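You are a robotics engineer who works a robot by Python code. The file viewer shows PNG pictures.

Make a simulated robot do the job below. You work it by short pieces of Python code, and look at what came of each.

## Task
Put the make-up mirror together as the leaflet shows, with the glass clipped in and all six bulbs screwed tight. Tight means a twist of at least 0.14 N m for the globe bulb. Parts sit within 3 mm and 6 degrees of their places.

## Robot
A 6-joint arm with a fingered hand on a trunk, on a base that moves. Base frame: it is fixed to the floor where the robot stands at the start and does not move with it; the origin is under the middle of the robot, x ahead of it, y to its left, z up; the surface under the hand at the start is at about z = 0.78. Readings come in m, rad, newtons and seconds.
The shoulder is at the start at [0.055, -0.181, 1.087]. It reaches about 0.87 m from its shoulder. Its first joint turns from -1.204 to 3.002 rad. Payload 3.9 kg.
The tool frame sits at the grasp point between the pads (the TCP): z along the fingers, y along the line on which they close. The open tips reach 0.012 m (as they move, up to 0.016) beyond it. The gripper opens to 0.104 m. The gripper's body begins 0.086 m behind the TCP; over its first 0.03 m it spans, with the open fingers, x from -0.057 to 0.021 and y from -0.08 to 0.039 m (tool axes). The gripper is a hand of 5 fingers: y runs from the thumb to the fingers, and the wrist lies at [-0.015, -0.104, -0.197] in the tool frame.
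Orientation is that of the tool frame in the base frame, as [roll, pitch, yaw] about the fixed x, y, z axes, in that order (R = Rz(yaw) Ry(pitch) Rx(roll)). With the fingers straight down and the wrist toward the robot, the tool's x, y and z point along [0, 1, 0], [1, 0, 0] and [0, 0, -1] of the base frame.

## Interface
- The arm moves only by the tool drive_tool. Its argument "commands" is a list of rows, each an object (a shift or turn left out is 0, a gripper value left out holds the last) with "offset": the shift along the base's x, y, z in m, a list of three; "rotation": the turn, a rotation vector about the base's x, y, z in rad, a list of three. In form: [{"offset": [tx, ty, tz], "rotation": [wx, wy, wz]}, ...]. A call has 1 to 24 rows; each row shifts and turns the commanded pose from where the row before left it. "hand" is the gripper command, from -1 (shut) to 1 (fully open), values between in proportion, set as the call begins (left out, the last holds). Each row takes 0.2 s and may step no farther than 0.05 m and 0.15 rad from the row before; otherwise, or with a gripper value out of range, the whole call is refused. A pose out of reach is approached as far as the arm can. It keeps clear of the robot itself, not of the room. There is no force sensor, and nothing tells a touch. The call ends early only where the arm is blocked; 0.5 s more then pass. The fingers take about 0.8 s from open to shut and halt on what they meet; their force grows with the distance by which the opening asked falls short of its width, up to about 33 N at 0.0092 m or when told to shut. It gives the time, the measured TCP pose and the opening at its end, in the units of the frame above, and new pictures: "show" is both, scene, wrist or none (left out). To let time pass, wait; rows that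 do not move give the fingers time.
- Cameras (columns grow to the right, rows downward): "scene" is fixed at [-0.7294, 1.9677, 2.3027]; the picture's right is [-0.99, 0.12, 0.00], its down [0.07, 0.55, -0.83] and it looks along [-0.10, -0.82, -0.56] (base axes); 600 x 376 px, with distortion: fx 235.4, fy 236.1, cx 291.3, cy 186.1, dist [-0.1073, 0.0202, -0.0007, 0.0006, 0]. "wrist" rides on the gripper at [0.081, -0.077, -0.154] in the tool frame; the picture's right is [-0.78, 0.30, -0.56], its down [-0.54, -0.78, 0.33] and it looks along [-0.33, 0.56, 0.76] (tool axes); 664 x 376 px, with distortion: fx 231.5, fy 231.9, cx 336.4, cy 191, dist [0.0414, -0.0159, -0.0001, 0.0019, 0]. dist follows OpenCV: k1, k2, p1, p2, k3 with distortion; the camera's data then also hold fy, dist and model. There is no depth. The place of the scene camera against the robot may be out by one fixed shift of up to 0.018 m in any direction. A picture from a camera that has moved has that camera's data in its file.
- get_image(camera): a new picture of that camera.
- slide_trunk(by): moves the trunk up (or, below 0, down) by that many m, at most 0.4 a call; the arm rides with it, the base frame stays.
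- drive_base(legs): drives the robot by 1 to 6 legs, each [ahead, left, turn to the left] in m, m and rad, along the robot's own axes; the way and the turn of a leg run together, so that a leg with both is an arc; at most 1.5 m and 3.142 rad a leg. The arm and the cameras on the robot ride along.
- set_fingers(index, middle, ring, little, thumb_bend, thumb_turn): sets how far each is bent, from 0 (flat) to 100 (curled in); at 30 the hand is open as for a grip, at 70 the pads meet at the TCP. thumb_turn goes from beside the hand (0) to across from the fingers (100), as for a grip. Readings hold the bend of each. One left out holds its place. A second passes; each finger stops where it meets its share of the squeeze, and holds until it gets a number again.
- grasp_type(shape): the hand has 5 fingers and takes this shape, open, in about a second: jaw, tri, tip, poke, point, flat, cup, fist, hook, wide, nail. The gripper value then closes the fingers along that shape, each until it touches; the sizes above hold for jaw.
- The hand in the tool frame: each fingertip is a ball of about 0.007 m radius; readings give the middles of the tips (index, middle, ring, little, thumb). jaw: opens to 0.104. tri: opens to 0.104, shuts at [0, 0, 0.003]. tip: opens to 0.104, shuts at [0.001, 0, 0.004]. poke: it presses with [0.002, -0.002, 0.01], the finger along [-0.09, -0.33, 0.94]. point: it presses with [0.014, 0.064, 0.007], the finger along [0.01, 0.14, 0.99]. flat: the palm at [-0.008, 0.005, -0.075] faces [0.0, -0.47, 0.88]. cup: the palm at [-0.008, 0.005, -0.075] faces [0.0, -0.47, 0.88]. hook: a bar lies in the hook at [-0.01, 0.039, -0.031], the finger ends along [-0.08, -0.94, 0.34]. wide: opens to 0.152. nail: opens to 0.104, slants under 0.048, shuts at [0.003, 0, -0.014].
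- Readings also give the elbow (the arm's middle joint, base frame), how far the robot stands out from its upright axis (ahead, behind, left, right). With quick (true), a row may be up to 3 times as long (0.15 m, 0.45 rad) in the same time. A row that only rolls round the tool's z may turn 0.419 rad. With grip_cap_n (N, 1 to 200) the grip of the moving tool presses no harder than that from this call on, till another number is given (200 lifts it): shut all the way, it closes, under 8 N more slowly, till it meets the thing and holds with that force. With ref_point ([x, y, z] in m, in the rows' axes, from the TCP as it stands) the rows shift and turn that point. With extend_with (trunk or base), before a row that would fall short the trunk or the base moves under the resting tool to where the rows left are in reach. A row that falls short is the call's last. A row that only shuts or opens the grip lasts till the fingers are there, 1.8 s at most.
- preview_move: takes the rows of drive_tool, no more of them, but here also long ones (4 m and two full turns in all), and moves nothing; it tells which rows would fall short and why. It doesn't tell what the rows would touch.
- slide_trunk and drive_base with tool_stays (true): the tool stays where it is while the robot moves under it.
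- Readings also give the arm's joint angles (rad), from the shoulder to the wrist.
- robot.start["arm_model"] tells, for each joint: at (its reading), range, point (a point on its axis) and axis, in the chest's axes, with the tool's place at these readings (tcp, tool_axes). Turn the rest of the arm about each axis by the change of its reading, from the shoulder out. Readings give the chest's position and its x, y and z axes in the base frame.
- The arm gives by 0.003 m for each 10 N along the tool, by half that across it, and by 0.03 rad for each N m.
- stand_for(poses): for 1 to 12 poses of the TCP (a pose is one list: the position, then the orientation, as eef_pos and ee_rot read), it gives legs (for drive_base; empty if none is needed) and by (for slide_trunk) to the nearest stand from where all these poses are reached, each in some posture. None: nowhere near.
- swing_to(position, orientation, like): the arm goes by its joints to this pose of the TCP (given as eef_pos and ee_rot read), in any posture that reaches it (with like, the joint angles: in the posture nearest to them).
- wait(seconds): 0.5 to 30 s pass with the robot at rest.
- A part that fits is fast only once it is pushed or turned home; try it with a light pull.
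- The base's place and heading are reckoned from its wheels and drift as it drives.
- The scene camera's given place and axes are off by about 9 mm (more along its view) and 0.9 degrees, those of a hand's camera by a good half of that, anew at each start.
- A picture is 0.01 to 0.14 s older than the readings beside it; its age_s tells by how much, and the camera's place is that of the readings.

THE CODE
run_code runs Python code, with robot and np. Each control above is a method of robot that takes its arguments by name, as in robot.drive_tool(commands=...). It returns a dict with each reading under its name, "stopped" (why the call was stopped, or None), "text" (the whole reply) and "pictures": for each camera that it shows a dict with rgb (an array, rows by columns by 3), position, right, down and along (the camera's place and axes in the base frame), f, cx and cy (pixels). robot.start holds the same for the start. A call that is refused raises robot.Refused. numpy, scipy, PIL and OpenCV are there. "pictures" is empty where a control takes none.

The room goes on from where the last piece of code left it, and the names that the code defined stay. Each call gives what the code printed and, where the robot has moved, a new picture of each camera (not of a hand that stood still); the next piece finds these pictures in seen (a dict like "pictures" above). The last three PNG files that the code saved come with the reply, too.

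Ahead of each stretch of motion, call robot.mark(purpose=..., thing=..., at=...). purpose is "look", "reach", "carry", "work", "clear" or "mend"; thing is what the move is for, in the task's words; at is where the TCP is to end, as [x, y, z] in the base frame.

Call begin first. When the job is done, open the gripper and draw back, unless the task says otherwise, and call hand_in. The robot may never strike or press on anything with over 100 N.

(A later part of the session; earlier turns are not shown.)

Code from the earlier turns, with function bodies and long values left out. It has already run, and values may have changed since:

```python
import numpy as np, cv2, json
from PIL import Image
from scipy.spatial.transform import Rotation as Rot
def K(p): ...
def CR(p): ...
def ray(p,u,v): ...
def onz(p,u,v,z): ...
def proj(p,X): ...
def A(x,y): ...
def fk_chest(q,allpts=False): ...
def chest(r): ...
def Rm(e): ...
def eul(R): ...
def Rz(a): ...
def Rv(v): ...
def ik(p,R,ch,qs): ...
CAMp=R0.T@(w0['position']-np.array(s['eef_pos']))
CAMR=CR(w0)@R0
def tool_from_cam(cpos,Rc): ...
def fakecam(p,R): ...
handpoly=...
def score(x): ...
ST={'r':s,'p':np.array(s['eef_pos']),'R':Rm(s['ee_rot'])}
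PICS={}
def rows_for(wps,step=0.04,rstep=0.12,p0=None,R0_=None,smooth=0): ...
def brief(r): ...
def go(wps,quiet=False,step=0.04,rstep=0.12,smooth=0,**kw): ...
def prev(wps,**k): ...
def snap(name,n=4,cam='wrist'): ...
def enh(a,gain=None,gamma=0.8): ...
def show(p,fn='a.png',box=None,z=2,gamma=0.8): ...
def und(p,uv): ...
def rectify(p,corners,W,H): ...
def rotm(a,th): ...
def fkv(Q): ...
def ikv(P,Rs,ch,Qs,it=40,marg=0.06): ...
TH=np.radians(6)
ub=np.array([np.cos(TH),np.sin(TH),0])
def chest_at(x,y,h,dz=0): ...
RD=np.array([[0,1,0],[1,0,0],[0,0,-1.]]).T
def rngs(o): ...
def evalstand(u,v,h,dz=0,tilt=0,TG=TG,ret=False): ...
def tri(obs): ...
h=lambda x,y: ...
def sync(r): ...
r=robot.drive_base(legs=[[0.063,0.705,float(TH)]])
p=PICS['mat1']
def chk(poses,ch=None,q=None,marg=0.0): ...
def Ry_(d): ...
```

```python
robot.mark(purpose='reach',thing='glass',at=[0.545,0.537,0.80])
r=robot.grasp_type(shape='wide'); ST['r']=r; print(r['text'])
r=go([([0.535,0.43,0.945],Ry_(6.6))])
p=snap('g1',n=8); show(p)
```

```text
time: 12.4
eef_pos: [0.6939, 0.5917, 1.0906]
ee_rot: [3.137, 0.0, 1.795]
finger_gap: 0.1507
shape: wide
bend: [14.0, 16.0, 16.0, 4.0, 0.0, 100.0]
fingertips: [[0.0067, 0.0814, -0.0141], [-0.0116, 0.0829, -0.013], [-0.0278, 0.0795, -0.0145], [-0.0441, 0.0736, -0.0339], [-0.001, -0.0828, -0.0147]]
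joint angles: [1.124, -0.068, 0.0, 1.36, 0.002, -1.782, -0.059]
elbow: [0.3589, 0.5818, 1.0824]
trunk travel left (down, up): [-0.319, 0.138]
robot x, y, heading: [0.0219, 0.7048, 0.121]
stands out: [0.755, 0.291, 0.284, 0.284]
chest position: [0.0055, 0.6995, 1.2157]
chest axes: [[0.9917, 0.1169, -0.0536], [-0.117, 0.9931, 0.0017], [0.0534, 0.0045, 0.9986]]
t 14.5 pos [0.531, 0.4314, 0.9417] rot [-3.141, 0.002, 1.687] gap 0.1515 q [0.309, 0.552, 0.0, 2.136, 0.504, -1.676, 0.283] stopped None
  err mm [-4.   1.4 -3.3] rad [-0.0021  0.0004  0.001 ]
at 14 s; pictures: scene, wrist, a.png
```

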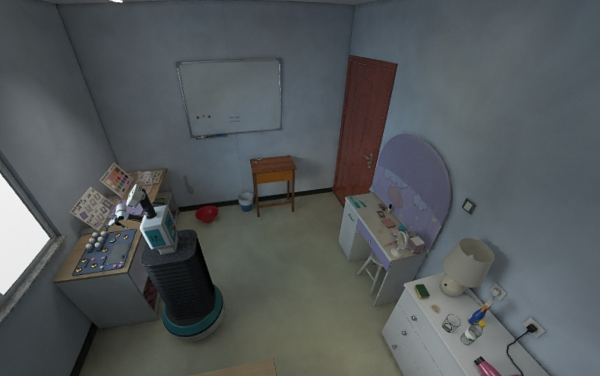

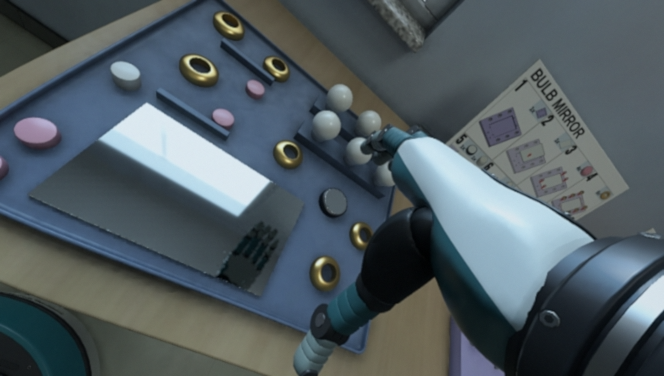

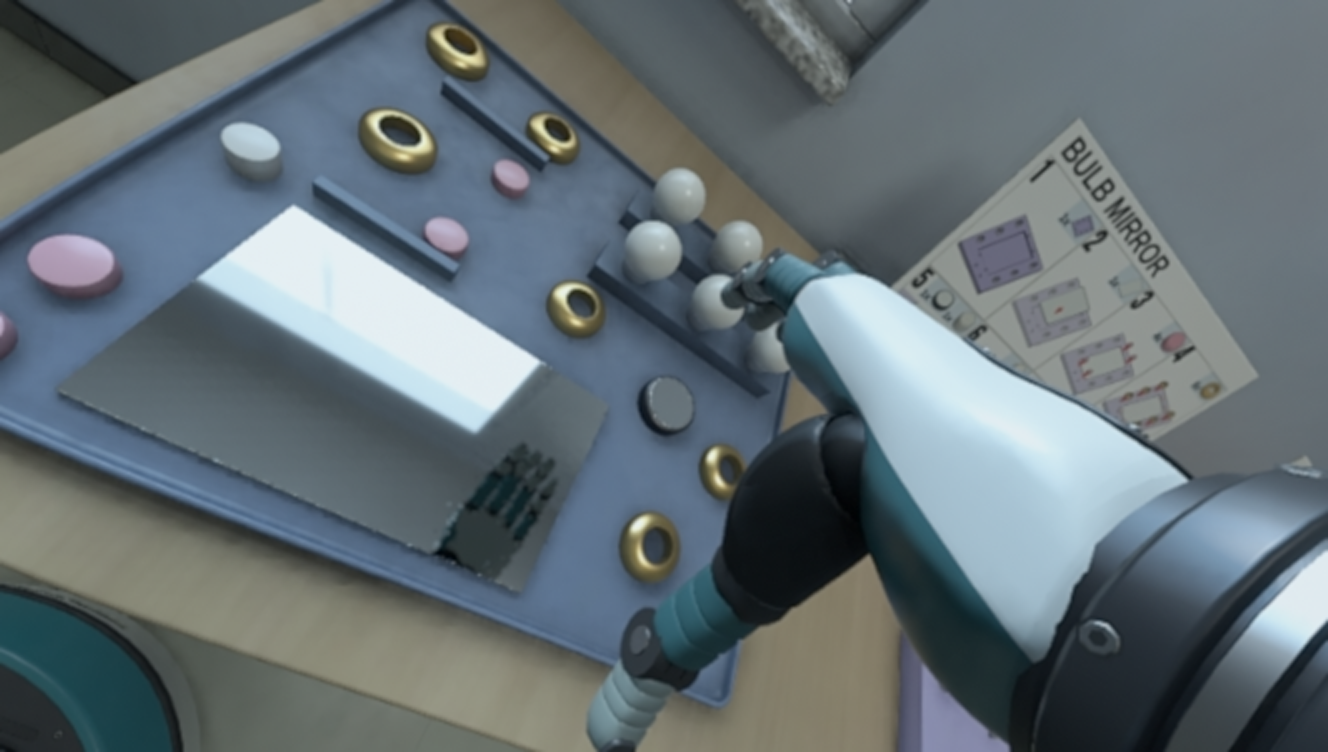

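```python
g1=PICS['g1']; t1=PICS['mat1']
for n,o in dict(g1=[(t1,h(318,588)),(g1,h(294,204))],g2=[(t1,h(568,720)),(g1,h(608,409))],p3=[(t1,h(137,705)),(g1,h(71,259))],kn=[(t1,h(289,547)),(g1,h(250,143))],mag=[(t1,h(627,707)),(g1,h(669,403))],p2=[(t1,h(442,580)),(g1,h(447,234))],p1=[(t1,h(508,493)),(g1,h(511,175))],b3=[(t1,h(654,498)),(g1,h(679,195))],r5=[(t1,h(416,486)),(g1,h(400,130))]).items(): print(n,*tri(o))
for z in (.785,.79):
  G=np.array([onz(g1,*h(x,y),z) for x,y in [(294,204),(608,409),(521,593),(58,391)]]); print(G,np.linalg.norm(G-np.roll(G,1,0),axis=1))
show(g1,'a.png',box=(0,110,160,270),z=8,gamma=.6); show(g1,'b.png',box=(160,180,340,340),z=8,gamma=.6)
```

```text
g1 [0.6    0.6578 0.7913] [array([-0.2,  0. ]), array([0.3, 0. ])]
g2 [0.627  0.4279 0.7819] [array([0.3, 0. ]), array([-0.4, -0. ])]
p3 [0.5074 0.6826 0.7943] [array([-0.2,  0.1]), array([0.3, 0. ])]
kn [0.6092 0.6918 0.8002] [array([-0.,  0.]), array([0.1, 0. ])]
mag [0.6599 0.3894 0.7955] [array([0.1, 0. ]), array([-0.1, -0. ])]
p2 [0.6492 0.5935 0.7964] [array([ 0.2, -0. ]), array([-0.2, -0. ])]
p1 [0.7343 0.5993 0.7937] [array([0., 0.]), array([-0., -0.])]
b3 [0.8082 0.4902 0.8402] [array([0.3, 0.1]), array([-0.3, -0. ])]
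r5 [0.6895 0.6617 0.7996] [array([-0.,  0.]), array([0., 0.])]
[[0.603  0.6612 0.785 ]
 [0.6255 0.4281 0.785 ]
 [0.4871 0.4129 0.785 ]
 [0.4611 0.643  0.785 ]] [0.1431 0.2342 0.1392 0.2316]
[[0.6005 0.6586 0.79  ]
 [0.6227 0.4293 0.79  ]
 [0.4865 0.4143 0.79  ]
 [0.4608 0.6407 0.79  ]] [0.1408 0.2304 0.137  0.2279]
at 14 s; pictures: a.png, b.png
```

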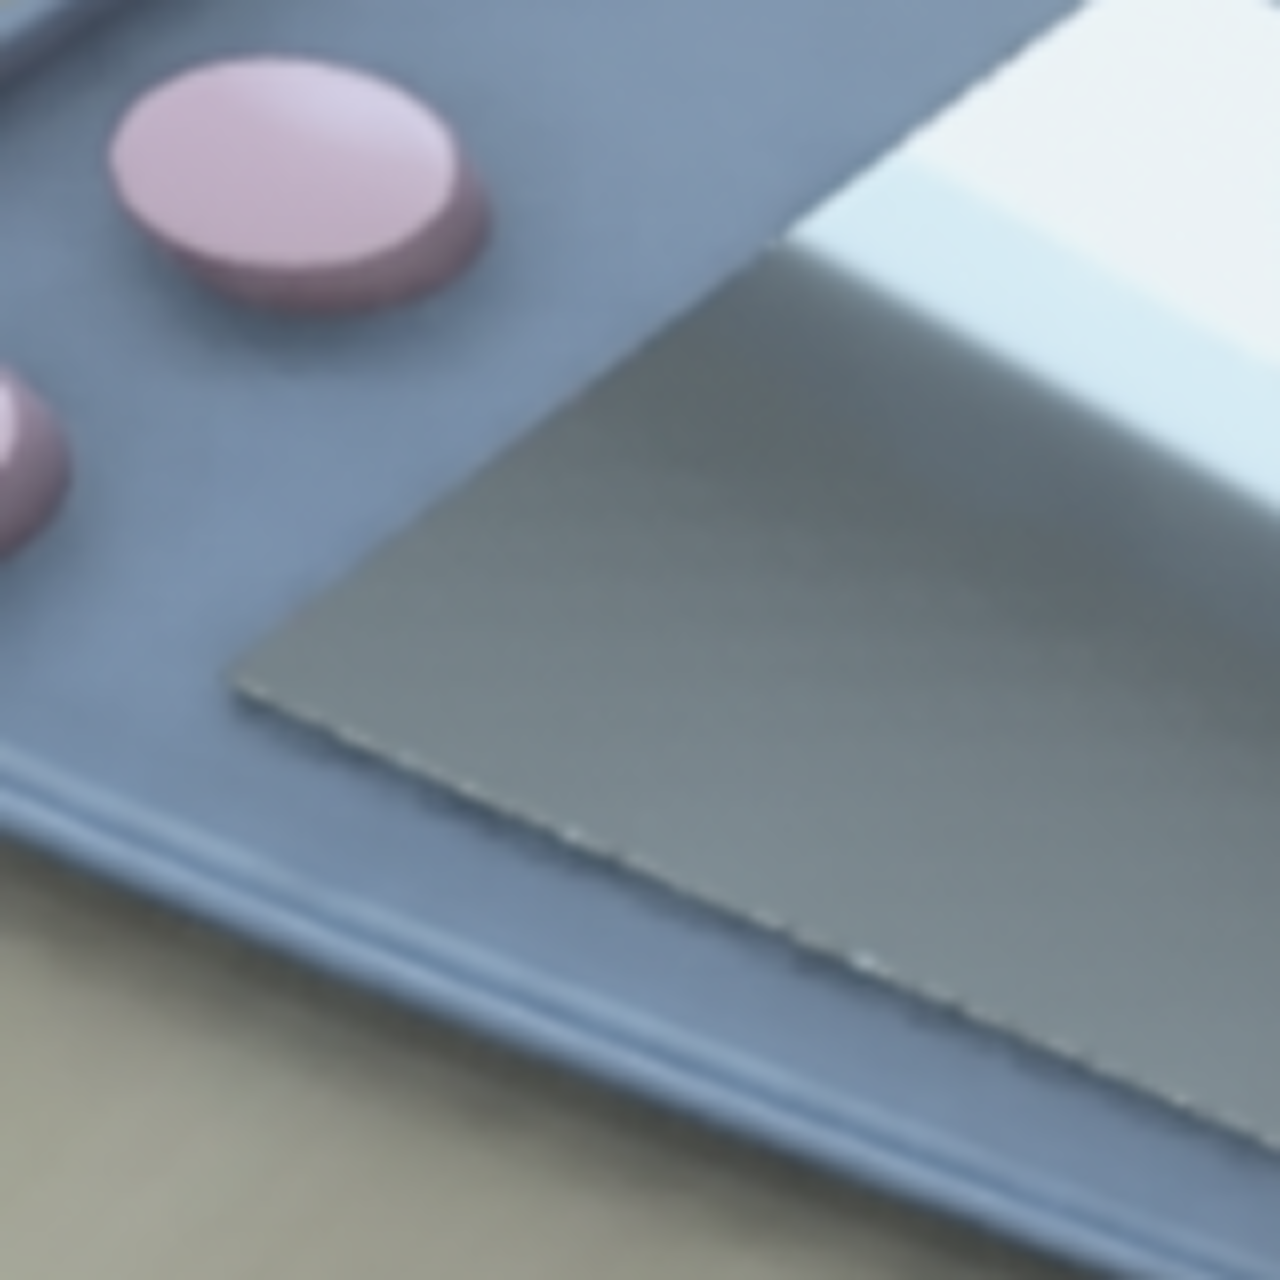

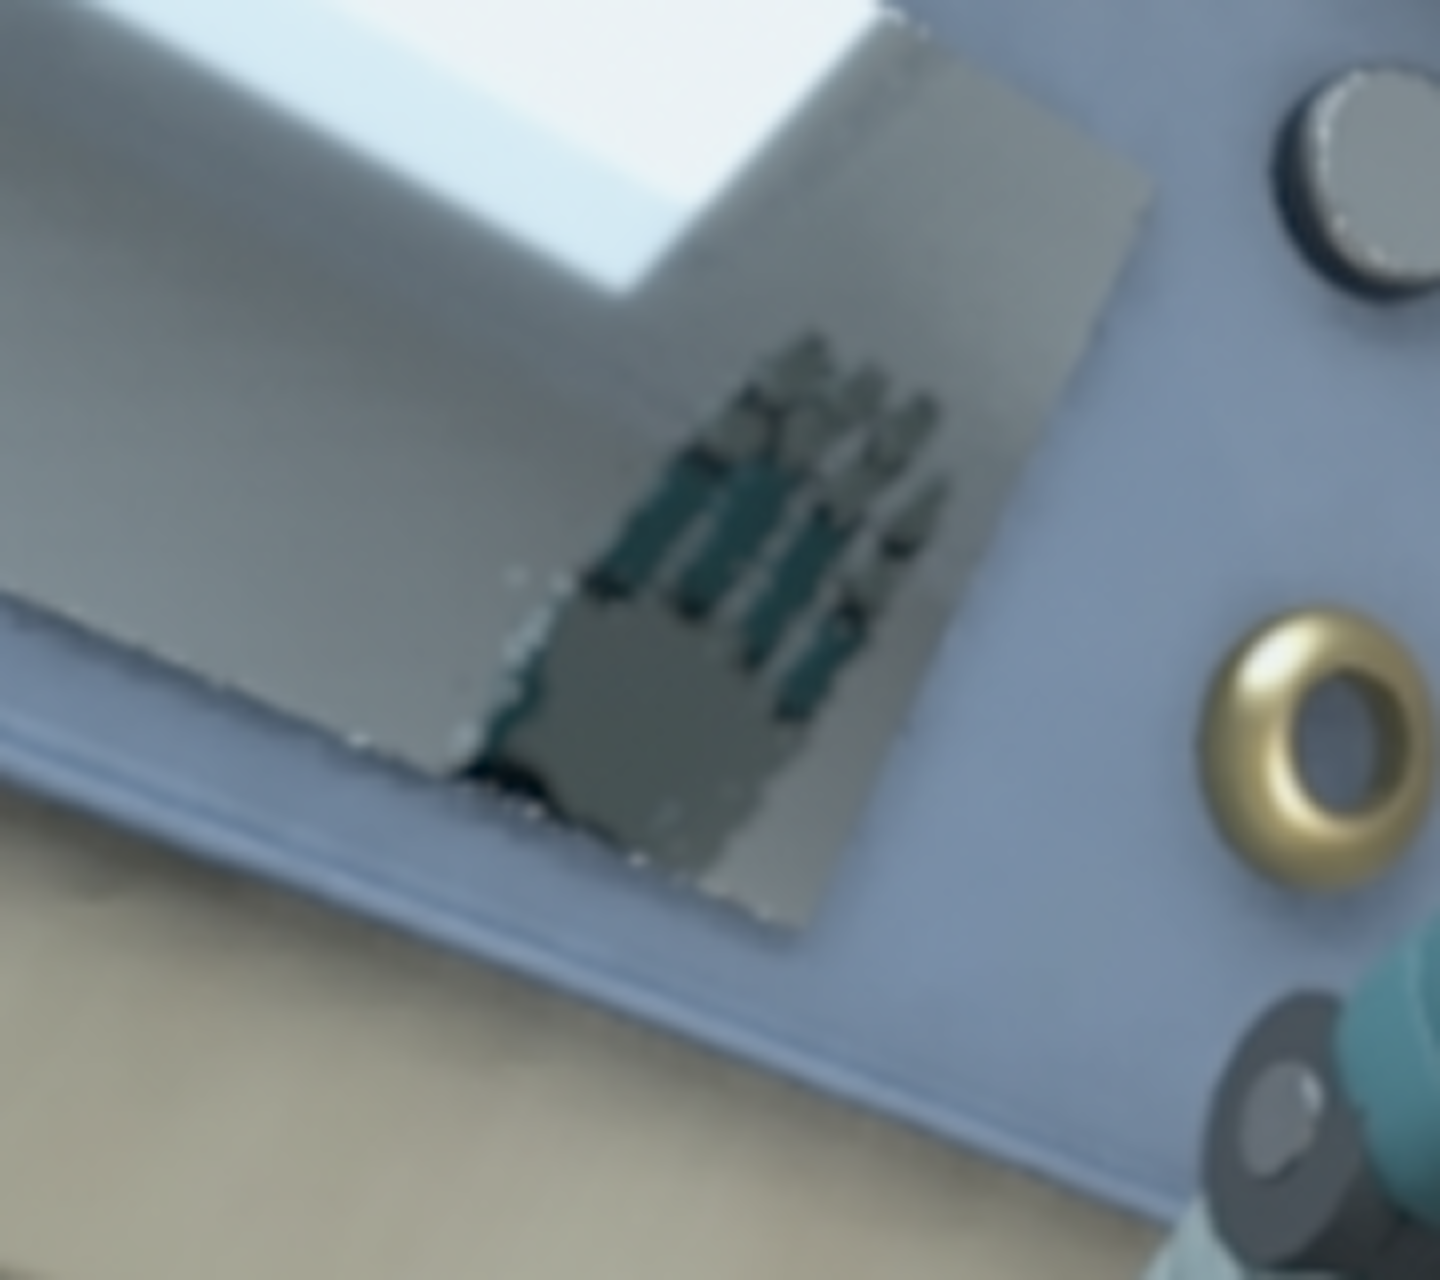

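```python
lib=r'''
import numpy as np, cv2
from scipy.ndimage import map_coordinates, gaussian_filter
from scipy.optimize import least_squares
DIST=np.array([0.0414,-0.0159,-0.0001,0.0019,0.]); FX,FY,CX,CY=231.5,231.9,336.4,191.0
CAMp0=CAMp.copy(); CAMR0=CAMR.copy()
HE=np.zeros(6)
def toolpose(p):
    # tool pose consistent with the camera data of the picture
    R=CR(p).T@CAMR0; return np.array(p['position'])-R@CAMp0,R
def camof(tp,he=None):
    he=HE if he is None else he
    t,R=tp; return t+R@(CAMp0+he[:3]),CAMR0@Rv(he[3:]).T@R.T
def pj(cam,X):
    Xc=(np.atleast_2d(X)-cam[0])@cam[1].T; z=np.maximum(Xc[:,2],1e-3); x=Xc[:,0]/z; y=Xc[:,1]/z; r2=x*x+y*y
    r2c=np.minimum(r2,3.5); k=1+DIST[0]*r2c+DIST[1]*r2c*r2c
    return np.c_[FX*(x*k+2*DIST[2]*x*y+DIST[3]*(r2+2*x*x))+CX,FY*(y*k+DIST[2]*(r2+2*y*y)+2*DIST[3]*x*y)+CY]
def bp(cam,uv,z):
    n=cv2.undistortPointsIter(np.array(uv,float).reshape(-1,1,2),np.array([[FX,0,CX],[0,FY,CY],[0,0,1]]),DIST,None,None,(3,100,1e-10))[:,0]
    d=np.c_[n,np.ones(len(n))]@cam[1]; return cam[0]+d*((z-cam[0][2])/d[:,2])[:,None]
def circ(c,r,n=24,a0=0,a1=2*np.pi):
    a=a0+(a1-a0)*(np.arange(n)+.5)/n; c=np.array(c,float)
    return c+r*np.c_[np.cos(a),np.sin(a),0*a],np.c_[-np.sin(a),np.cos(a),0*a]
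def line(a,b,n=24,m=0.04):
    a=np.array(a,float); b=np.array(b,float); t=np.linspace(m,1-m,n)[:,None]; return a+t*(b-a),np.tile((b-a)/np.linalg.norm(b-a),(n,1))
def sph(cam,c,r,n=32):
    c=np.array(c,float); d=c-cam[0]; L=np.linalg.norm(d); d/=L; e1=np.cross(d,[0,0,1.]); e1/=np.linalg.norm(e1); e2=np.cross(d,e1)
    a=2*np.pi*np.arange(n)/n; cc=c-d*r*r/L; rr=r*np.sqrt(1-r*r/L/L)
    return cc+rr*(np.cos(a)[:,None]*e1+np.sin(a)[:,None]*e2),-np.sin(a)[:,None]*e1+np.cos(a)[:,None]*e2
def lin(p):
    if 'lin' not in p: p['lin']=(np.array(p['rgb'],float)/255)**1.0*255
    return p['lin']
def findedge(p,uv,nrm,rad,pol=0,wts=None,thr=3.0):
    im=lin(p); t=np.arange(-rad-1.5,rad+1.51,0.25); tg=np.c_[-nrm[:,1],nrm[:,0]]
    prof=0
    for o in(-.6,0,.6):
        xy=uv[:,None]+t[None,:,None]*nrm[:,None]+o*tg[:,None]
        prof=prof+np.stack([map_coordinates(im[...,c],[xy[...,1],xy[...,0]],order=1,mode='nearest') for c in range(3)],-1)/3
    g=gaussian_filter(prof,(0,2,0),order=(0,1,0),mode='nearest')*4
    if wts is not None: m=g@np.array(wts,float)
    elif pol: m=pol*g.mean(-1)
    else: m=np.linalg.norm(g,axis=-1)/1.73
    w=np.exp(-0.5*(t/(rad*1.3))**2); pk=(m>=np.roll(m,1,1))&(m>=np.roll(m,-1,1))&(np.abs(t)<=rad)
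    sc_=np.where(pk,m*w,-1); i=np.clip(sc_.argmax(1),1,len(t)-2); k=np.arange(len(uv))
    a,b,c=m[k,i-1],m[k,i],m[k,i+1]; d=np.clip(0.5*(a-c)/np.minimum(a-2*b+c,-1e-9),-1,1)
    return uv+(t[i]+0.25*d)[:,None]*nrm,(sc_.max(1)>0)&(b>thr)
def polymask(poly,grow=4):
    m=np.zeros((376,664),np.uint8); cv2.fillPoly(m,[np.array(poly,np.int32)],1); return cv2.dilate(m,np.ones((2*grow+1,)*2,np.uint8))>0
def visible(p,uv):
    ok=(uv[:,0]>3)&(uv[:,0]<660)&(uv[:,1]>3)&(uv[:,1]<372)
    if 'mask' in p:
        i=np.clip(uv.round().astype(int),0,[663,375]); ok&=~p['mask'][i[:,1],i[:,0]]
    return ok
def efit(x0,free,views,prior={},rads=(5,3,2,1.5),verbose=True,fs=0.3,extra=None):
    """x0: dict of scalars; views: list of (pic, f(x)->(cam,[(name,X,T,opts)]))"""
    x=dict(x0); SC=1e-3
    def mk(v): y=dict(x); y.update({k:x0[k]+SC*a for k,a in zip(free,v)}); return y
    v=np.zeros(len(free))
    for rad in rads:
        obs=[]
        for p,f in views:
            cam,cs=f(mk(v)); o=[]
            for nm,X,T,op in cs:
                uv=pj(cam,X); tt=pj(cam,X+1e-4*T)-uv; tt/=np.linalg.norm(tt,axis=1,keepdims=True)+1e-12; n=np.c_[tt[:,1],-tt[:,0]]
                e,ok=findedge(p,uv,n,min(rad,op.get('rad',99)),op.get('pol',0),op.get('wts'),op.get('thr',3.0)); ok&=visible(p,uv)&(((X-cam[0])@cam[1][2])>0.02)
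                if 'use' in op: ok&=op['use']
                o.append((e,n,ok,op.get('w',1.0)))
            obs.append(o)
        def res(v,split=False):
            y=mk(v); out=[];nm_=[]
            for (p,f),o in zip(views,obs):
                cam,cs=f(y); uv=pj(cam,np.concatenate([c[1] for c in cs])); i=0
                for c,(e,n,ok,w) in zip(cs,o):
                    r=((uv[i:i+len(e)]-e)*n).sum(1)[ok]; i+=len(e); out.append(r*w); nm_.append((p.get('name'),c[0],r))
            if split: return nm_
            for k,(m,sg) in prior.items(): out.append(np.full(16,0.25*0.3*(y[k]-m)/sg)*2)
            if extra: out.append(extra(y))
            return np.concatenate(out)
        sol=least_squares(res,v,loss='soft_l1' if rad>2 else 'cauchy',f_scale=fs,max_nfev=15,diff_step=None,x_scale=1.0); v=sol.x
    y=mk(v); rr=res(v,True); allr=np.concatenate([r for _,_,r in rr])
    try: sd=np.sqrt(np.diag(np.linalg.inv(sol.jac.T@sol.jac)))*0.5
    except Exception: sd=v*np.nan
    if verbose:
        print('n',len(allr),'med|r|',np.median(np.abs(allr)).round(3),'rms',np.sqrt(np.mean(allr**2)).round(3))
        print('  '+' '.join(f'{k}={y[k]*1000:.2f}({s_:.2f})' for k,s_ in zip(free,sd)))
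    efit.rr=rr; efit.obs=obs
    return y
def overlay(p,cam,cs,fn='a.png',box=None,z=3,gamma=.7,pts=None):
    box=box or (0,0,664,376); a=enh(p['rgb'][box[1]:box[3],box[0]:box[2]],gamma=gamma); a=np.ascontiguousarray(cv2.resize(a,None,fx=z,fy=z,interpolation=cv2.INTER_CUBIC))
    for c in cs:
        for u in pj(cam,c[1]):
            q=(u-box[:2]+.5)*z-.5
            if np.abs(q).max()<5000: cv2.circle(a,(int(q[0]*16),int(q[1]*16)),20,(255,0,0),-1,cv2.LINE_AA,4)
    if fn: Image.fromarray(a).save(fn)
    return a
def hev(x): return np.array([x['h%d'%i] for i in range(6)])
'''
open('lib.py','w').write(lib); exec(lib)
for k,p in PICS.items():
    p['name']=k
    if k!='sc1':
        t,R=toolpose(p); print(k,(t-p['r']['eef_pos'])*1000,Rot.from_matrix(R@Rm(p['r']['ee_rot']).T).as_rotvec())
JAW=polymask(handpoly)
WIDE=polymask([(290,376),(295,345),(312,308),(357,275),(362,240),(395,205),(393,172),(360,155),(360,135),(385,122),(420,122),(490,168),(600,232),(664,228),(664,376),(480,376),(430,290),(375,320),(335,350),(320,376)])
for k in('w0','leaf1','m1','mat1'): PICS[k]['mask']=JAW
PICS['g1']['mask']=WIDE
M=dict(W=.145,xf=.141,xn=-.195,rx=.116,ry=.0715,sy=.114,sx=.098,sr=.0125,sh=.016,hr=.0075,hz=.0145,px=.124,py=.043,pr=.003,ph=.005,mx=-.16,mr=.005,mh=.003,kx=-.162,ky=-.06,kr=.002,kh=.01)
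def mcurves(x,pose,which='all'):
    ox,oy,oz,th=pose[:4]; R=Rz(th); 
    if len(pose)>4: R=Rv([pose[4],pose[5],0])@R
    o=np.array([ox,oy,oz]); cs=[]
    def add(n,XT,**op): cs.append((n,XT[0]@R.T+o,XT[1]@R.T,op))
    W,xf,xn=x['W'],x['xf'],x['xn']; pu=dict(wts=[.7,0,-.7])
    add('bl',line([xn,W,0],[xf,W,0]));add('bf',line([xf,W,0],[xf,-W,0]));add('br',line([xf,-W,0],[xn,-W,0]));add('bn',line([xn,-W,0],[xn,W,0]))
    for i,sx in enumerate((-1,0,1)):
        for sy in(1,-1):
            add(f's{i}{sy}',circ([sx*x['sx'],sy*x['sy'],x['sh']],x['sr'],28),pol=-1)
            add(f'h{i}{sy}',circ([sx*x['sx'],sy*x['sy'],x['hz']],x['hr'],16),pol=1,w=.5,rad=2)
    for sx in(-1,1):
        for sy in(1,-1): add(f'p{sx}{sy}',circ([sx*x['px'],sy*x['py'],x['ph']],x['pr'],10),pol=-1,rad=3,w=.7)
    add('mg',circ([x['mx'],0,x['mh']],x['mr'],14),pol=-1,rad=3,w=.7); add('kn',circ([x['kx'],x['ky'],x['kh']],x['kr'],8),pol=-1,rad=3,w=.7)
    return cs
x=dict(M,ox=.7235,oy=-.0605,oz=.803,th=.098,**{f'h{i}':0. for i in range(6)})
def mview(k,sfx=''):
    p=PICS[k]; tp=toolpose(p)
    return (p,lambda x:(camof(tp,hev(x)),mcurves(x,[x['ox'+sfx],x['oy'+sfx],x['oz'+sfx],x['th'+sfx]])))
v=mview('m1'); overlay(v[0],*v[1](x),box=(0,0,360,376),z=3)
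```

```text
leaf1 [0.9041 0.687  0.4618] [ 0.0028  0.0009 -0.0011]
m1 [ 2.57    0.6806 -1.7692] [ 0.005   0.0014 -0.0036]
w0 [ 0. -0.  0.] [ 0. -0. -0.]
mat1 [-0.5613  2.5234 -2.6333] [0.005  0.0029 0.0003]
g1 [0.0995 0.5452 0.4081] [ 0.0018  0.0027 -0.0017]
at 14 s; pictures: a.png
```

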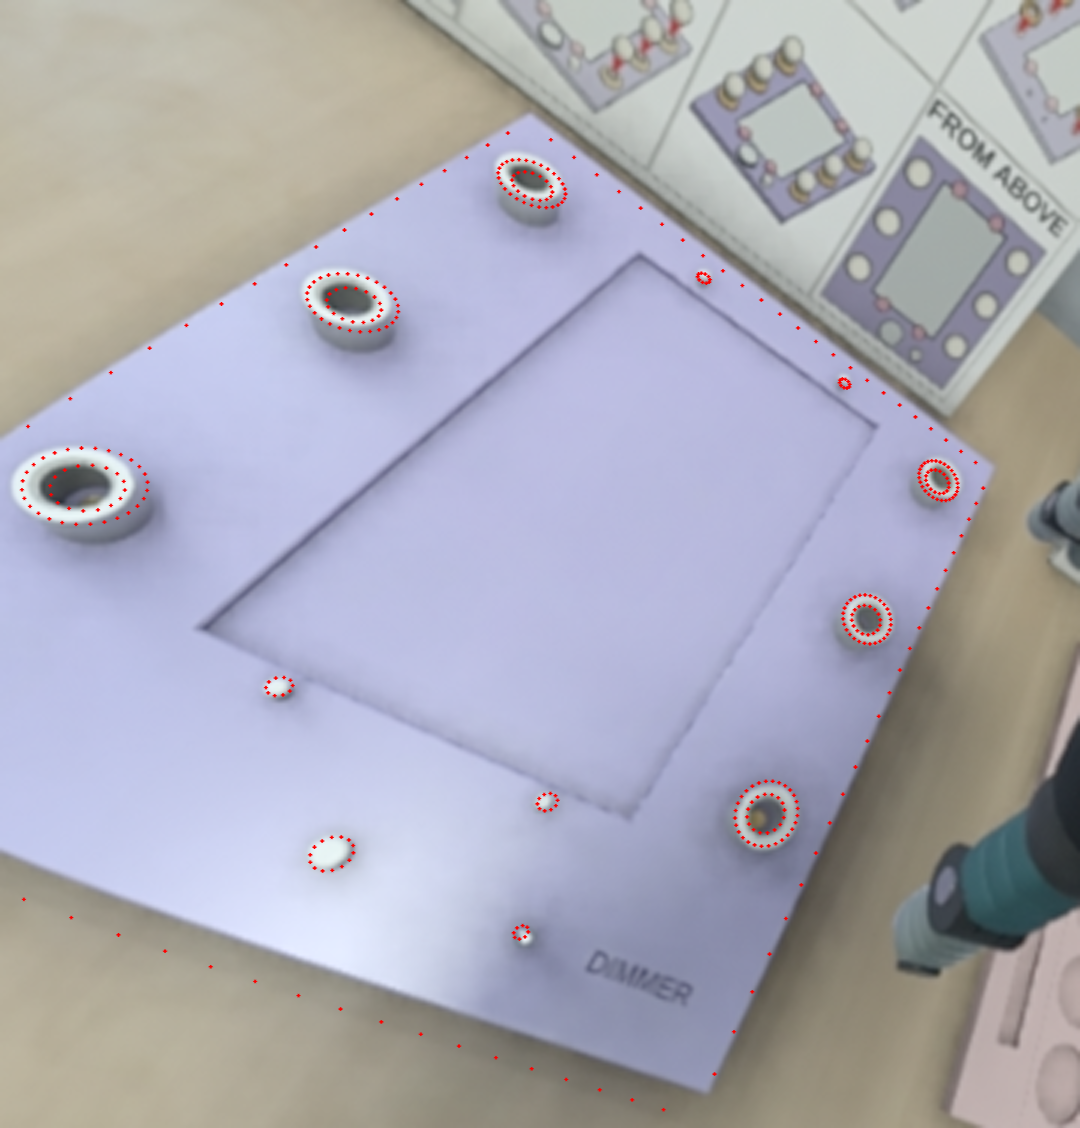

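```python
lib=lib.replace("n=np.c_[tt[:,1],-tt[:,0]]","n=np.c_[-tt[:,1],tt[:,0]]"); exec(lib)
for i in range(3):
    r=robot.get_image(camera='wrist'); print({k:v for k,v in r.items() if k in('time','eef_pos','ee_rot')}, toolpose(r['pictures']['wrist'])[0], eul(toolpose(r['pictures']['wrist'])[1]))
print(toolpose(PICS['g1'])[0],eul(toolpose(PICS['g1'])[1]))
x.update(W=.1475,xf=.145,xn=-.187,kh=.006)
geo=['W','xf','xn','sy','sx','sr','sh','hr','hz','px','py','pr','ph','mx','mr','kx','ky','kr']
x1=efit(x,['ox','oy','th']+geo,[mview('m1')],prior={'sh':(.016,.001),'ph':(.005,.001),'hz':(.0145,.001)})
v=mview('m1'); overlay(v[0],*v[1](x1),box=(0,0,360,376),z=3)
v=mview('leaf1'); overlay(v[0],*v[1](x1),'b.png',box=(0,250,360,376),z=3)
v=mview('w0'); overlay(v[0],*v[1](x1),'c.png',box=(0,0,200,120),z=4)
```

```text
{} [0.5311 0.4319 0.9421] [-3.1385 -0.0001  1.6853]
{} [0.5311 0.4319 0.9421] [-3.1385 -0.0001  1.6853]
{} [0.5311 0.4319 0.9421] [-3.1385 -0.0001  1.6853]
[0.5311 0.4319 0.9421] [-3.1385 -0.0001  1.6853]
n 407 med|r| 0.167 rms 0.302
  ox=724.09(0.26) oy=-59.66(0.11) th=99.56(0.60) W=146.35(0.20) xf=146.92(0.39) xn=-187.59(0.31) sy=115.62(0.21) sx=99.85(0.21) sr=12.17(0.07) sh=16.17(0.52) hr=7.20(0.15) hz=14.86(0.55) px=125.17(0.33) py=42.70(0.29) pr=2.50(0.18) ph=5.63(0.66) mx=-160.58(0.39) mr=4.05(0.23) kx=-163.89(0.44) ky=-63.14(0.37) kr=1.35(0.24)
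at 14 s; pictures: a.png, b.png, c.png
```

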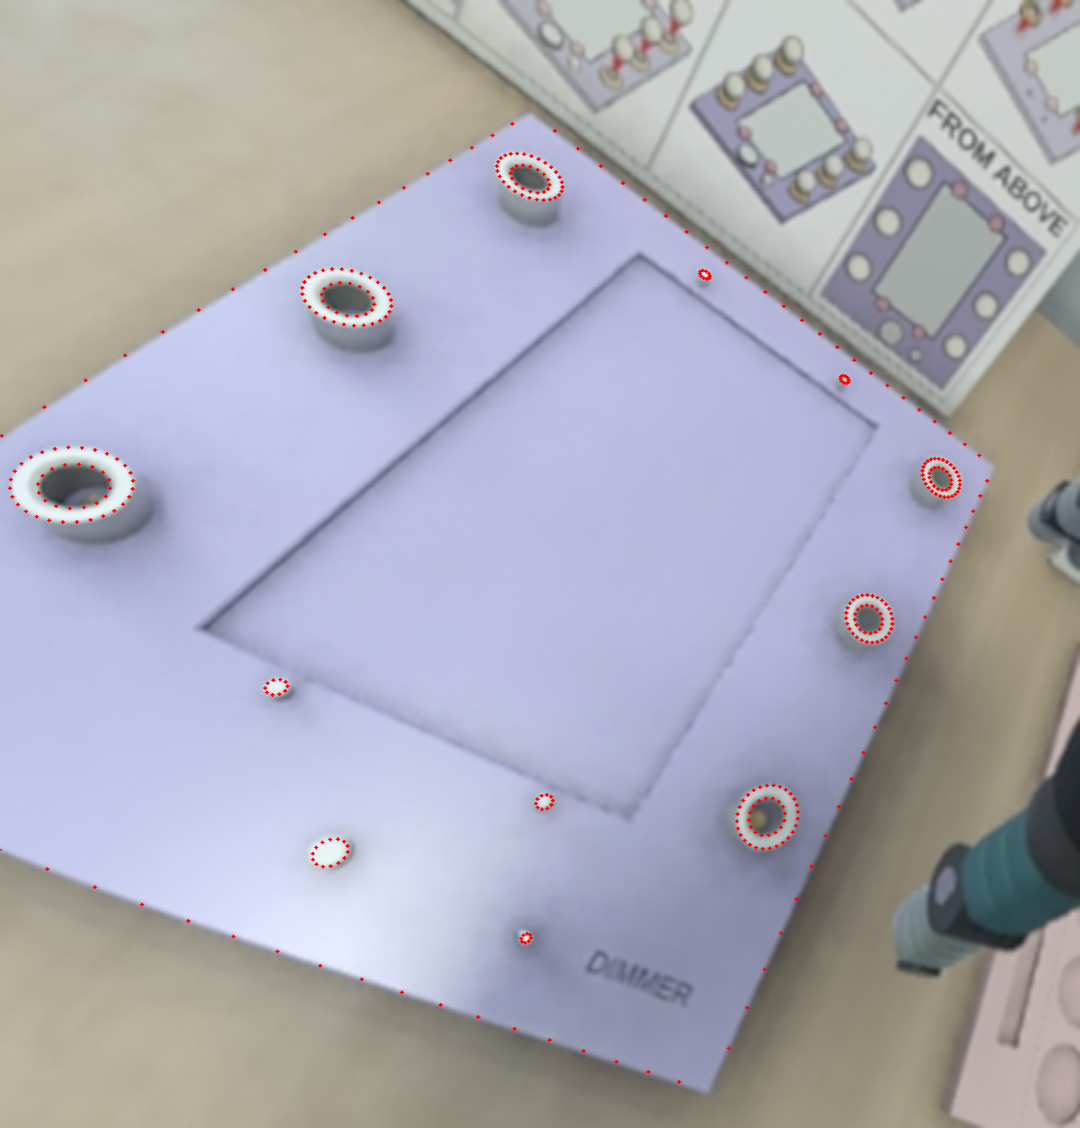

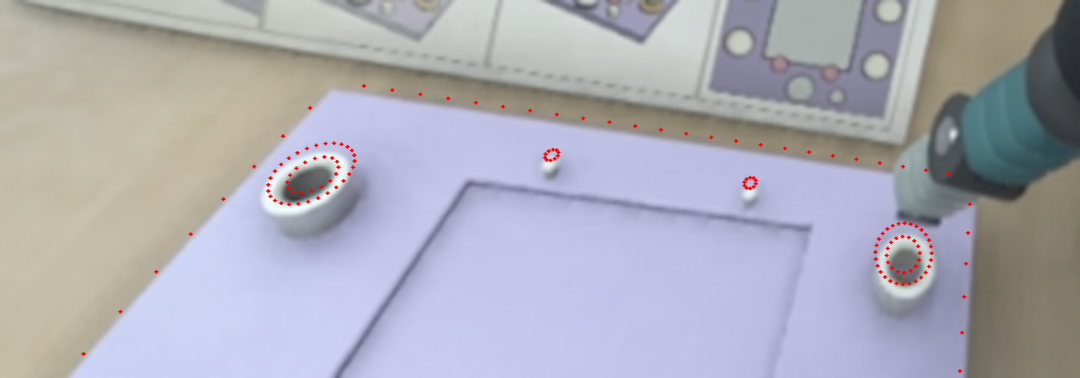

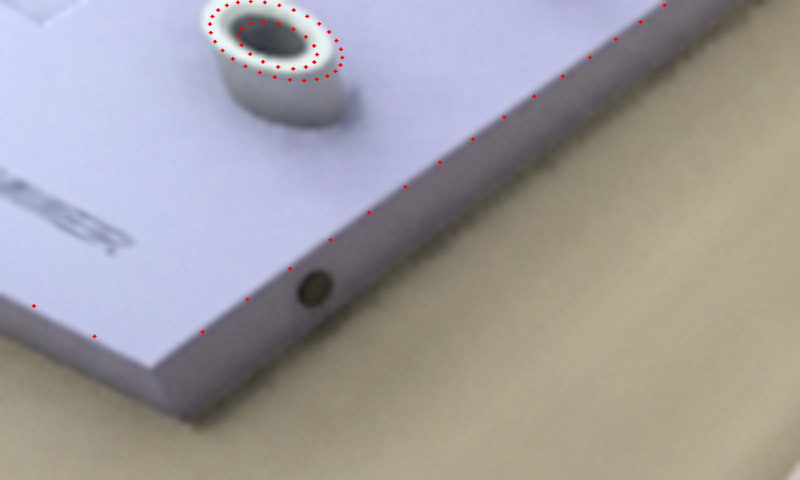

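```python
def pert(tp,x,k):
    if k+'_0' not in x: return tp
    d=np.array([x[f'{k}_{i}'] for i in range(6)]); return tp[0]+d[:3],Rv(d[3:])@tp[1]
def mview(k,sfx=''):
    p=PICS[k]; tp=toolpose(p)
    return (p,lambda x:(camof(pert(tp,x,k),hev(x)),mcurves(x,[x['ox'+sfx],x['oy'+sfx],x['oz'+sfx],x['th'+sfx]])))
def addpert(x,ks,prior,sp=.0006,sr=.0015):
    fr=[]
    for k in ks:
        for i in range(6): x.setdefault(f'{k}_{i}',0.); prior[f'{k}_{i}']=(0,sp if i<3 else sr); fr.append(f'{k}_{i}')
    return fr
HK=[f'h{i}' for i in range(6)]
def hprior(): return {f'h{i}':(0,.003 if i<3 else .005) for i in range(6)}
pr=hprior(); x=dict(x1); fr=addpert(x,['m1','leaf1','w0'],pr); pr.update({'ph':(.005,.002)})
x2=efit(x,['ox','oy','oz','th']+HK+fr,[mview(k) for k in('m1','leaf1','w0')],prior=pr,rads=(7,5,3))
x2=efit(x2,['ox','oy','oz','th']+HK+geo+fr,[mview(k) for k in('m1','leaf1','w0')],prior=pr,rads=(3,2,1.5))
v=mview('leaf1'); overlay(v[0],*v[1](x2),'b.png',box=(0,250,360,376),z=3)
```

```text
n 598 med|r| 0.169 rms 0.34
  ox=719.98(2.12) oy=-58.69(1.97) oz=798.24(1.39) th=100.16(1.66) h0=-0.50(2.07) h1=-2.16(1.94) h2=5.63(1.30) h3=2.40(1.41) h4=3.26(1.67) h5=-2.06(1.53) m1_0=-0.98(0.51) m1_1=0.11(0.44) m1_2=0.80(0.56) m1_3=1.38(1.23) m1_4=0.49(1.14) m1_5=-0.35(1.02) leaf1_0=0.67(0.57) leaf1_1=-0.11(0.48) leaf1_2=-0.14(0.49) leaf1_3=-0.34(1.17) leaf1_4=-0.75(1.25) leaf1_5=0.42(1.05) w0_0=0.18(0.48) w0_1=0.00(0.46) w0_2=-0.58(0.54) w0_3=-1.08(1.26) w0_4=0.17(1.23) w0_5=-0.19(1.19)
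n 598 med|r| 0.098 rms 0.193
  ox=716.06(2.80) oy=-60.17(2.17) oz=800.96(2.16) th=99.66(1.56) h0=-1.27(2.28) h1=-3.25(2.38) h2=3.07(1.54) h3=6.82(1.69) h4=4.98(1.79) h5=-1.25(1.50) W=145.64(0.48) xf=145.83(0.53) xn=-185.82(0.64) sy=114.45(0.40) sx=98.44(0.36) sr=12.00(0.06) sh=17.88(0.22) hr=7.13(0.11) hz=16.59(0.29) px=123.62(0.49) py=42.20(0.29) pr=2.45(0.15) ph=6.97(0.59) mx=-158.80(0.61) mr=4.05(0.23) kx=-161.97(0.65) ky=-63.04(0.43) kr=1.34(0.24) m1_0=-0.61(0.50) m1_1=-0.03(0.48) m1_2=0.07(0.48) m1_3=0.29(1.18) m1_4=1.06(1.29) m1_5=0.39(0.99) leaf1_0=0.39(0.55) leaf1_1=-0.03(0.48) leaf1_2=-0.17(0.50) leaf1_3=-0.17(1.16) leaf1_4=-0.40(1.25) leaf1_5=-0.35(1.08) w0_0=0.13(0.48) w0_1=0.06(0.50) w0_2=0.10(0.49) w0_3=0.23(1.23) w0_4=-0.15(1.20) w0_5=-0.16(1.11)
at 14 s; pictures: b.png
```

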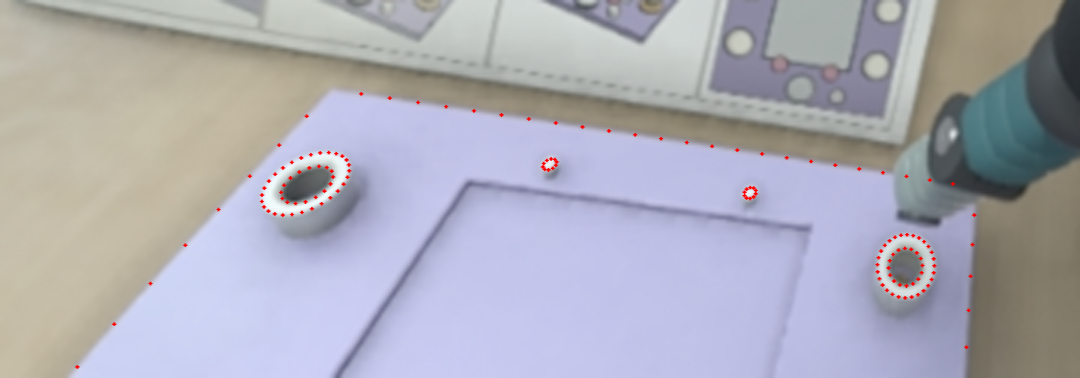

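```python
def tipview(p,he,fn,z=10,boxes=None):
    cam=camof((np.zeros(3),np.eye(3)),he); tips=np.array(p['r']['fingertips']); cs=[('t',)+sph(cam,t,.007,20) for t in tips]+[('c',tips,tips)]
    outs=[]
    for t in (tips[0],tips[4]):
        u=pj(cam,t)[0].round().astype(int); v0=min(u[1]-28,376-56); outs.append(overlay(p,cam,cs,None,box=(u[0]-28,v0,u[0]+36,v0+56),z=z,gamma=.6))
    return np.hstack(outs)
Image.fromarray(np.vstack([tipview(PICS[k],hev(x2),None) for k in('m1','g1')])).save('a.png')
```

```text
at 14 s; pictures: a.png
```

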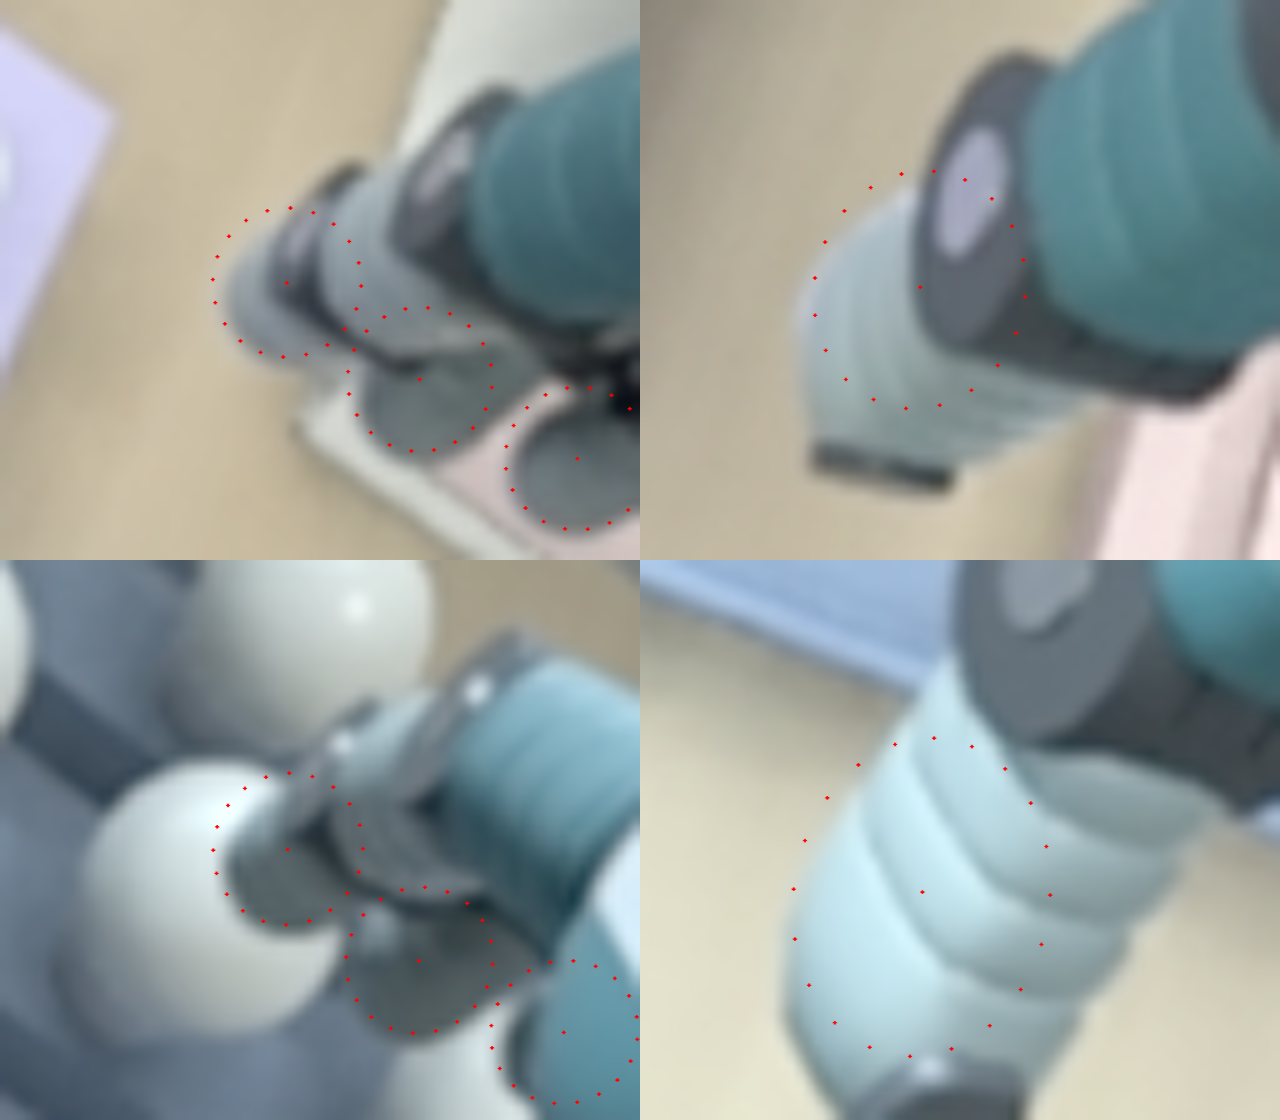

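```python
cam0=camof((np.zeros(3),np.eye(3)),hev(x2))
tj=np.array(PICS['m1']['r']['fingertips']); tw=np.array(PICS['g1']['r']['fingertips'])
TIPX=np.array([tj[0],tj[1],tj[2],tj[4],tw[0],tw[1],tw[4]]); TIPUV=pj(cam0,TIPX)+np.array([[.4,1.5],[.4,.6],[.6,.7],[-.3,3],[.2,1.9],[-.4,1.5],[0,4.5]]); TIPS=np.array([1.2,1.2,1.2,2.5,1.2,1.2,3.5])
def tipres(y):
    r=(pj(camof((np.zeros(3),np.eye(3)),hev(y)),TIPX)-TIPUV)/TIPS[:,None]*0.5; return np.repeat(r.ravel(),16)/4
PT_=dict(gx=.5435,gy=.5365,gz=.787,gt=.113,gw=.07,gl=.115,cz=.795,cr=.014,c1x=.7343,c1y=.5993,c2x=.6492,c2y=.5935,c3x=.5074,c3y=.6826,nx=.6092,ny=.6918,nz=.8,nr=.013,ax=.6599,ay=.3894,az=.7955,ar=.021,bz=.84,br=.0225,b3x=.808,b3y=.490,b4x=.7365,b4y=.481)
def rect(cx,cy,z,t,a,b,n=24,nm='g',**op):
    R=Rz(t); C=[np.array([cx,cy,z])+R@[sx*a,sy*b,0] for sx,sy in((1,1),(-1,1),(-1,-1),(1,-1))]
    return [(nm+str(i),)+line(C[i],C[(i+1)%4],n)+(dict(op),) for i in range(4)]
def matview(k):
    p=PICS[k]; tp=toolpose(p)
    def f(x):
        cam=camof(pert(tp,x,k),hev(x)); cs=rect(x['gx'],x['gy'],x['gz'],x['gt'],x['gw'],x['gl'])
        for c in '123': cs.append(('c'+c,)+circ([x[f'c{c}x'],x[f'c{c}y'],x['cz']],x['cr'])+(dict(pol=-1),))
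        cs.append(('n',)+circ([x['nx'],x['ny'],x['nz']],x['nr'])+(dict(pol=-1),))
        cs.append(('b3',)+sph(cam,[x['b3x'],x['b3y'],x['bz']],x['br'])+(dict(wts=[-1,0,0]),))
        cs.append(('b4',)+sph(cam,[x['b4x'],x['b4y'],x['bz']],x['br'])+(dict(wts=[-1,0,0]),))
        return cam,cs
    return p,f
x=dict(x2,**PT_); fr2=addpert(x,['mat1','g1'],pr); mk_=[k for k in PT_ if k[0]!='a']
for k in mk_:
    if k[-1]=='x': x[k]-=.005
x3=efit(x,mk_,[matview('mat1'),matview('g1')],rads=(6,4,3))
x3=efit(x3,['ox','oy','oz','th']+HK+geo+mk_+fr+fr2,[mview(k) for k in('m1','leaf1','w0')]+[matview('mat1'),matview('g1')],prior=pr,rads=(3,2,1.5),extra=tipres)
v=matview('g1'); overlay(v[0],*v[1](x3),'a.png',box=(0,0,400,320),z=3)
```

```text
n 360 med|r| 0.162 rms 0.67
  gx=537.57(0.20) gy=536.30(0.12) gz=787.06(0.59) gt=114.60(1.36) gw=69.95(0.16) gl=114.92(0.23) cz=792.68(0.25) cr=13.22(0.06) c1x=726.16(0.26) c1y=598.58(0.22) c2x=643.22(0.20) c2y=593.28(0.18) c3x=501.22(0.10) c3y=681.40(0.14) nx=603.48(0.19) ny=691.02(0.23) nz=798.72(0.41) nr=12.34(0.10) bz=843.89(1.81) br=30.48(0.39) b3x=793.73(1.11) b3y=492.39(1.38) b4x=717.99(1.89) b4y=474.92(0.98)
n 941 med|r| 0.095 rms 0.247
  ox=717.28(1.35) oy=-59.67(0.76) oz=800.77(1.59) th=99.77(1.48) h0=-0.64(0.79) h1=-2.16(0.92) h2=3.25(1.04) h3=6.52(1.39) h4=4.23(1.59) h5=-1.42(1.40) W=145.76(0.43) xf=145.99(0.47) xn=-185.98(0.56) sy=114.57(0.35) sx=98.54(0.32) sr=12.01(0.06) sh=17.87(0.22) hr=7.13(0.11) hz=16.58(0.29) px=123.73(0.45) py=42.25(0.28) pr=2.45(0.15) ph=6.99(0.58) mx=-158.95(0.56) mr=4.04(0.23) kx=-162.13(0.60) ky=-63.07(0.42) kr=1.35(0.24) gx=538.89(1.12) gy=536.99(0.89) gz=786.55(1.84) gt=114.63(2.18) gw=70.14(0.28) gl=114.88(0.45) cz=792.87(1.79) cr=13.20(0.07) c1x=727.03(1.42) c1y=599.05(0.90) c2x=644.15(1.25) c2y=593.72(0.86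) c3x=502.26(1.13) c3y=681.67(0.95) nx=604.46(1.21) ny=691.43(0.95) nz=798.68(1.84) nr=12.31(0.11) bz=843.03(2.28) br=30.45(0.45) b3x=795.14(1.84) b3y=493.38(1.42) b4x=719.19(2.37) b4y=476.27(1.29) m1_0=-0.65(0.49) m1_1=-0.15(0.42) m1_2=0.28(0.44) m1_3=0.62(1.17) m1_4=1.14(1.24) m1_5=0.26(0.96) leaf1_0=0.39(0.52) leaf1_1=0.12(0.44) leaf1_2=-0.44(0.48) leaf1_3=-0.20(1.14) leaf1_4=-0.41(1.24) leaf1_5=-0.33(1.05) w0_0=0.15(0.48) w0_1=0.02(0.49) w0_2=0.12(0.49) w0_3=0.24(1.23) w0_4=-0.17(1.20) w0_5=-0.26(1.10) mat1_0=-0.02(0.46) mat1_1=-0.20(0.47) mat1_2=0.23(0.48) mat1_3=-0.40(1.20) mat1_4=0.17(1.16) mat1_5=0.05(1.09) g1_0=0.02(0.46) g1_1=0.20(0.47) g1_2=-0.23(0.48) g1_3=-0.00(1.19) g1_4=-0.23(1.16) g1_5=0.13(1.07)
at 14 s; pictures: a.png
```

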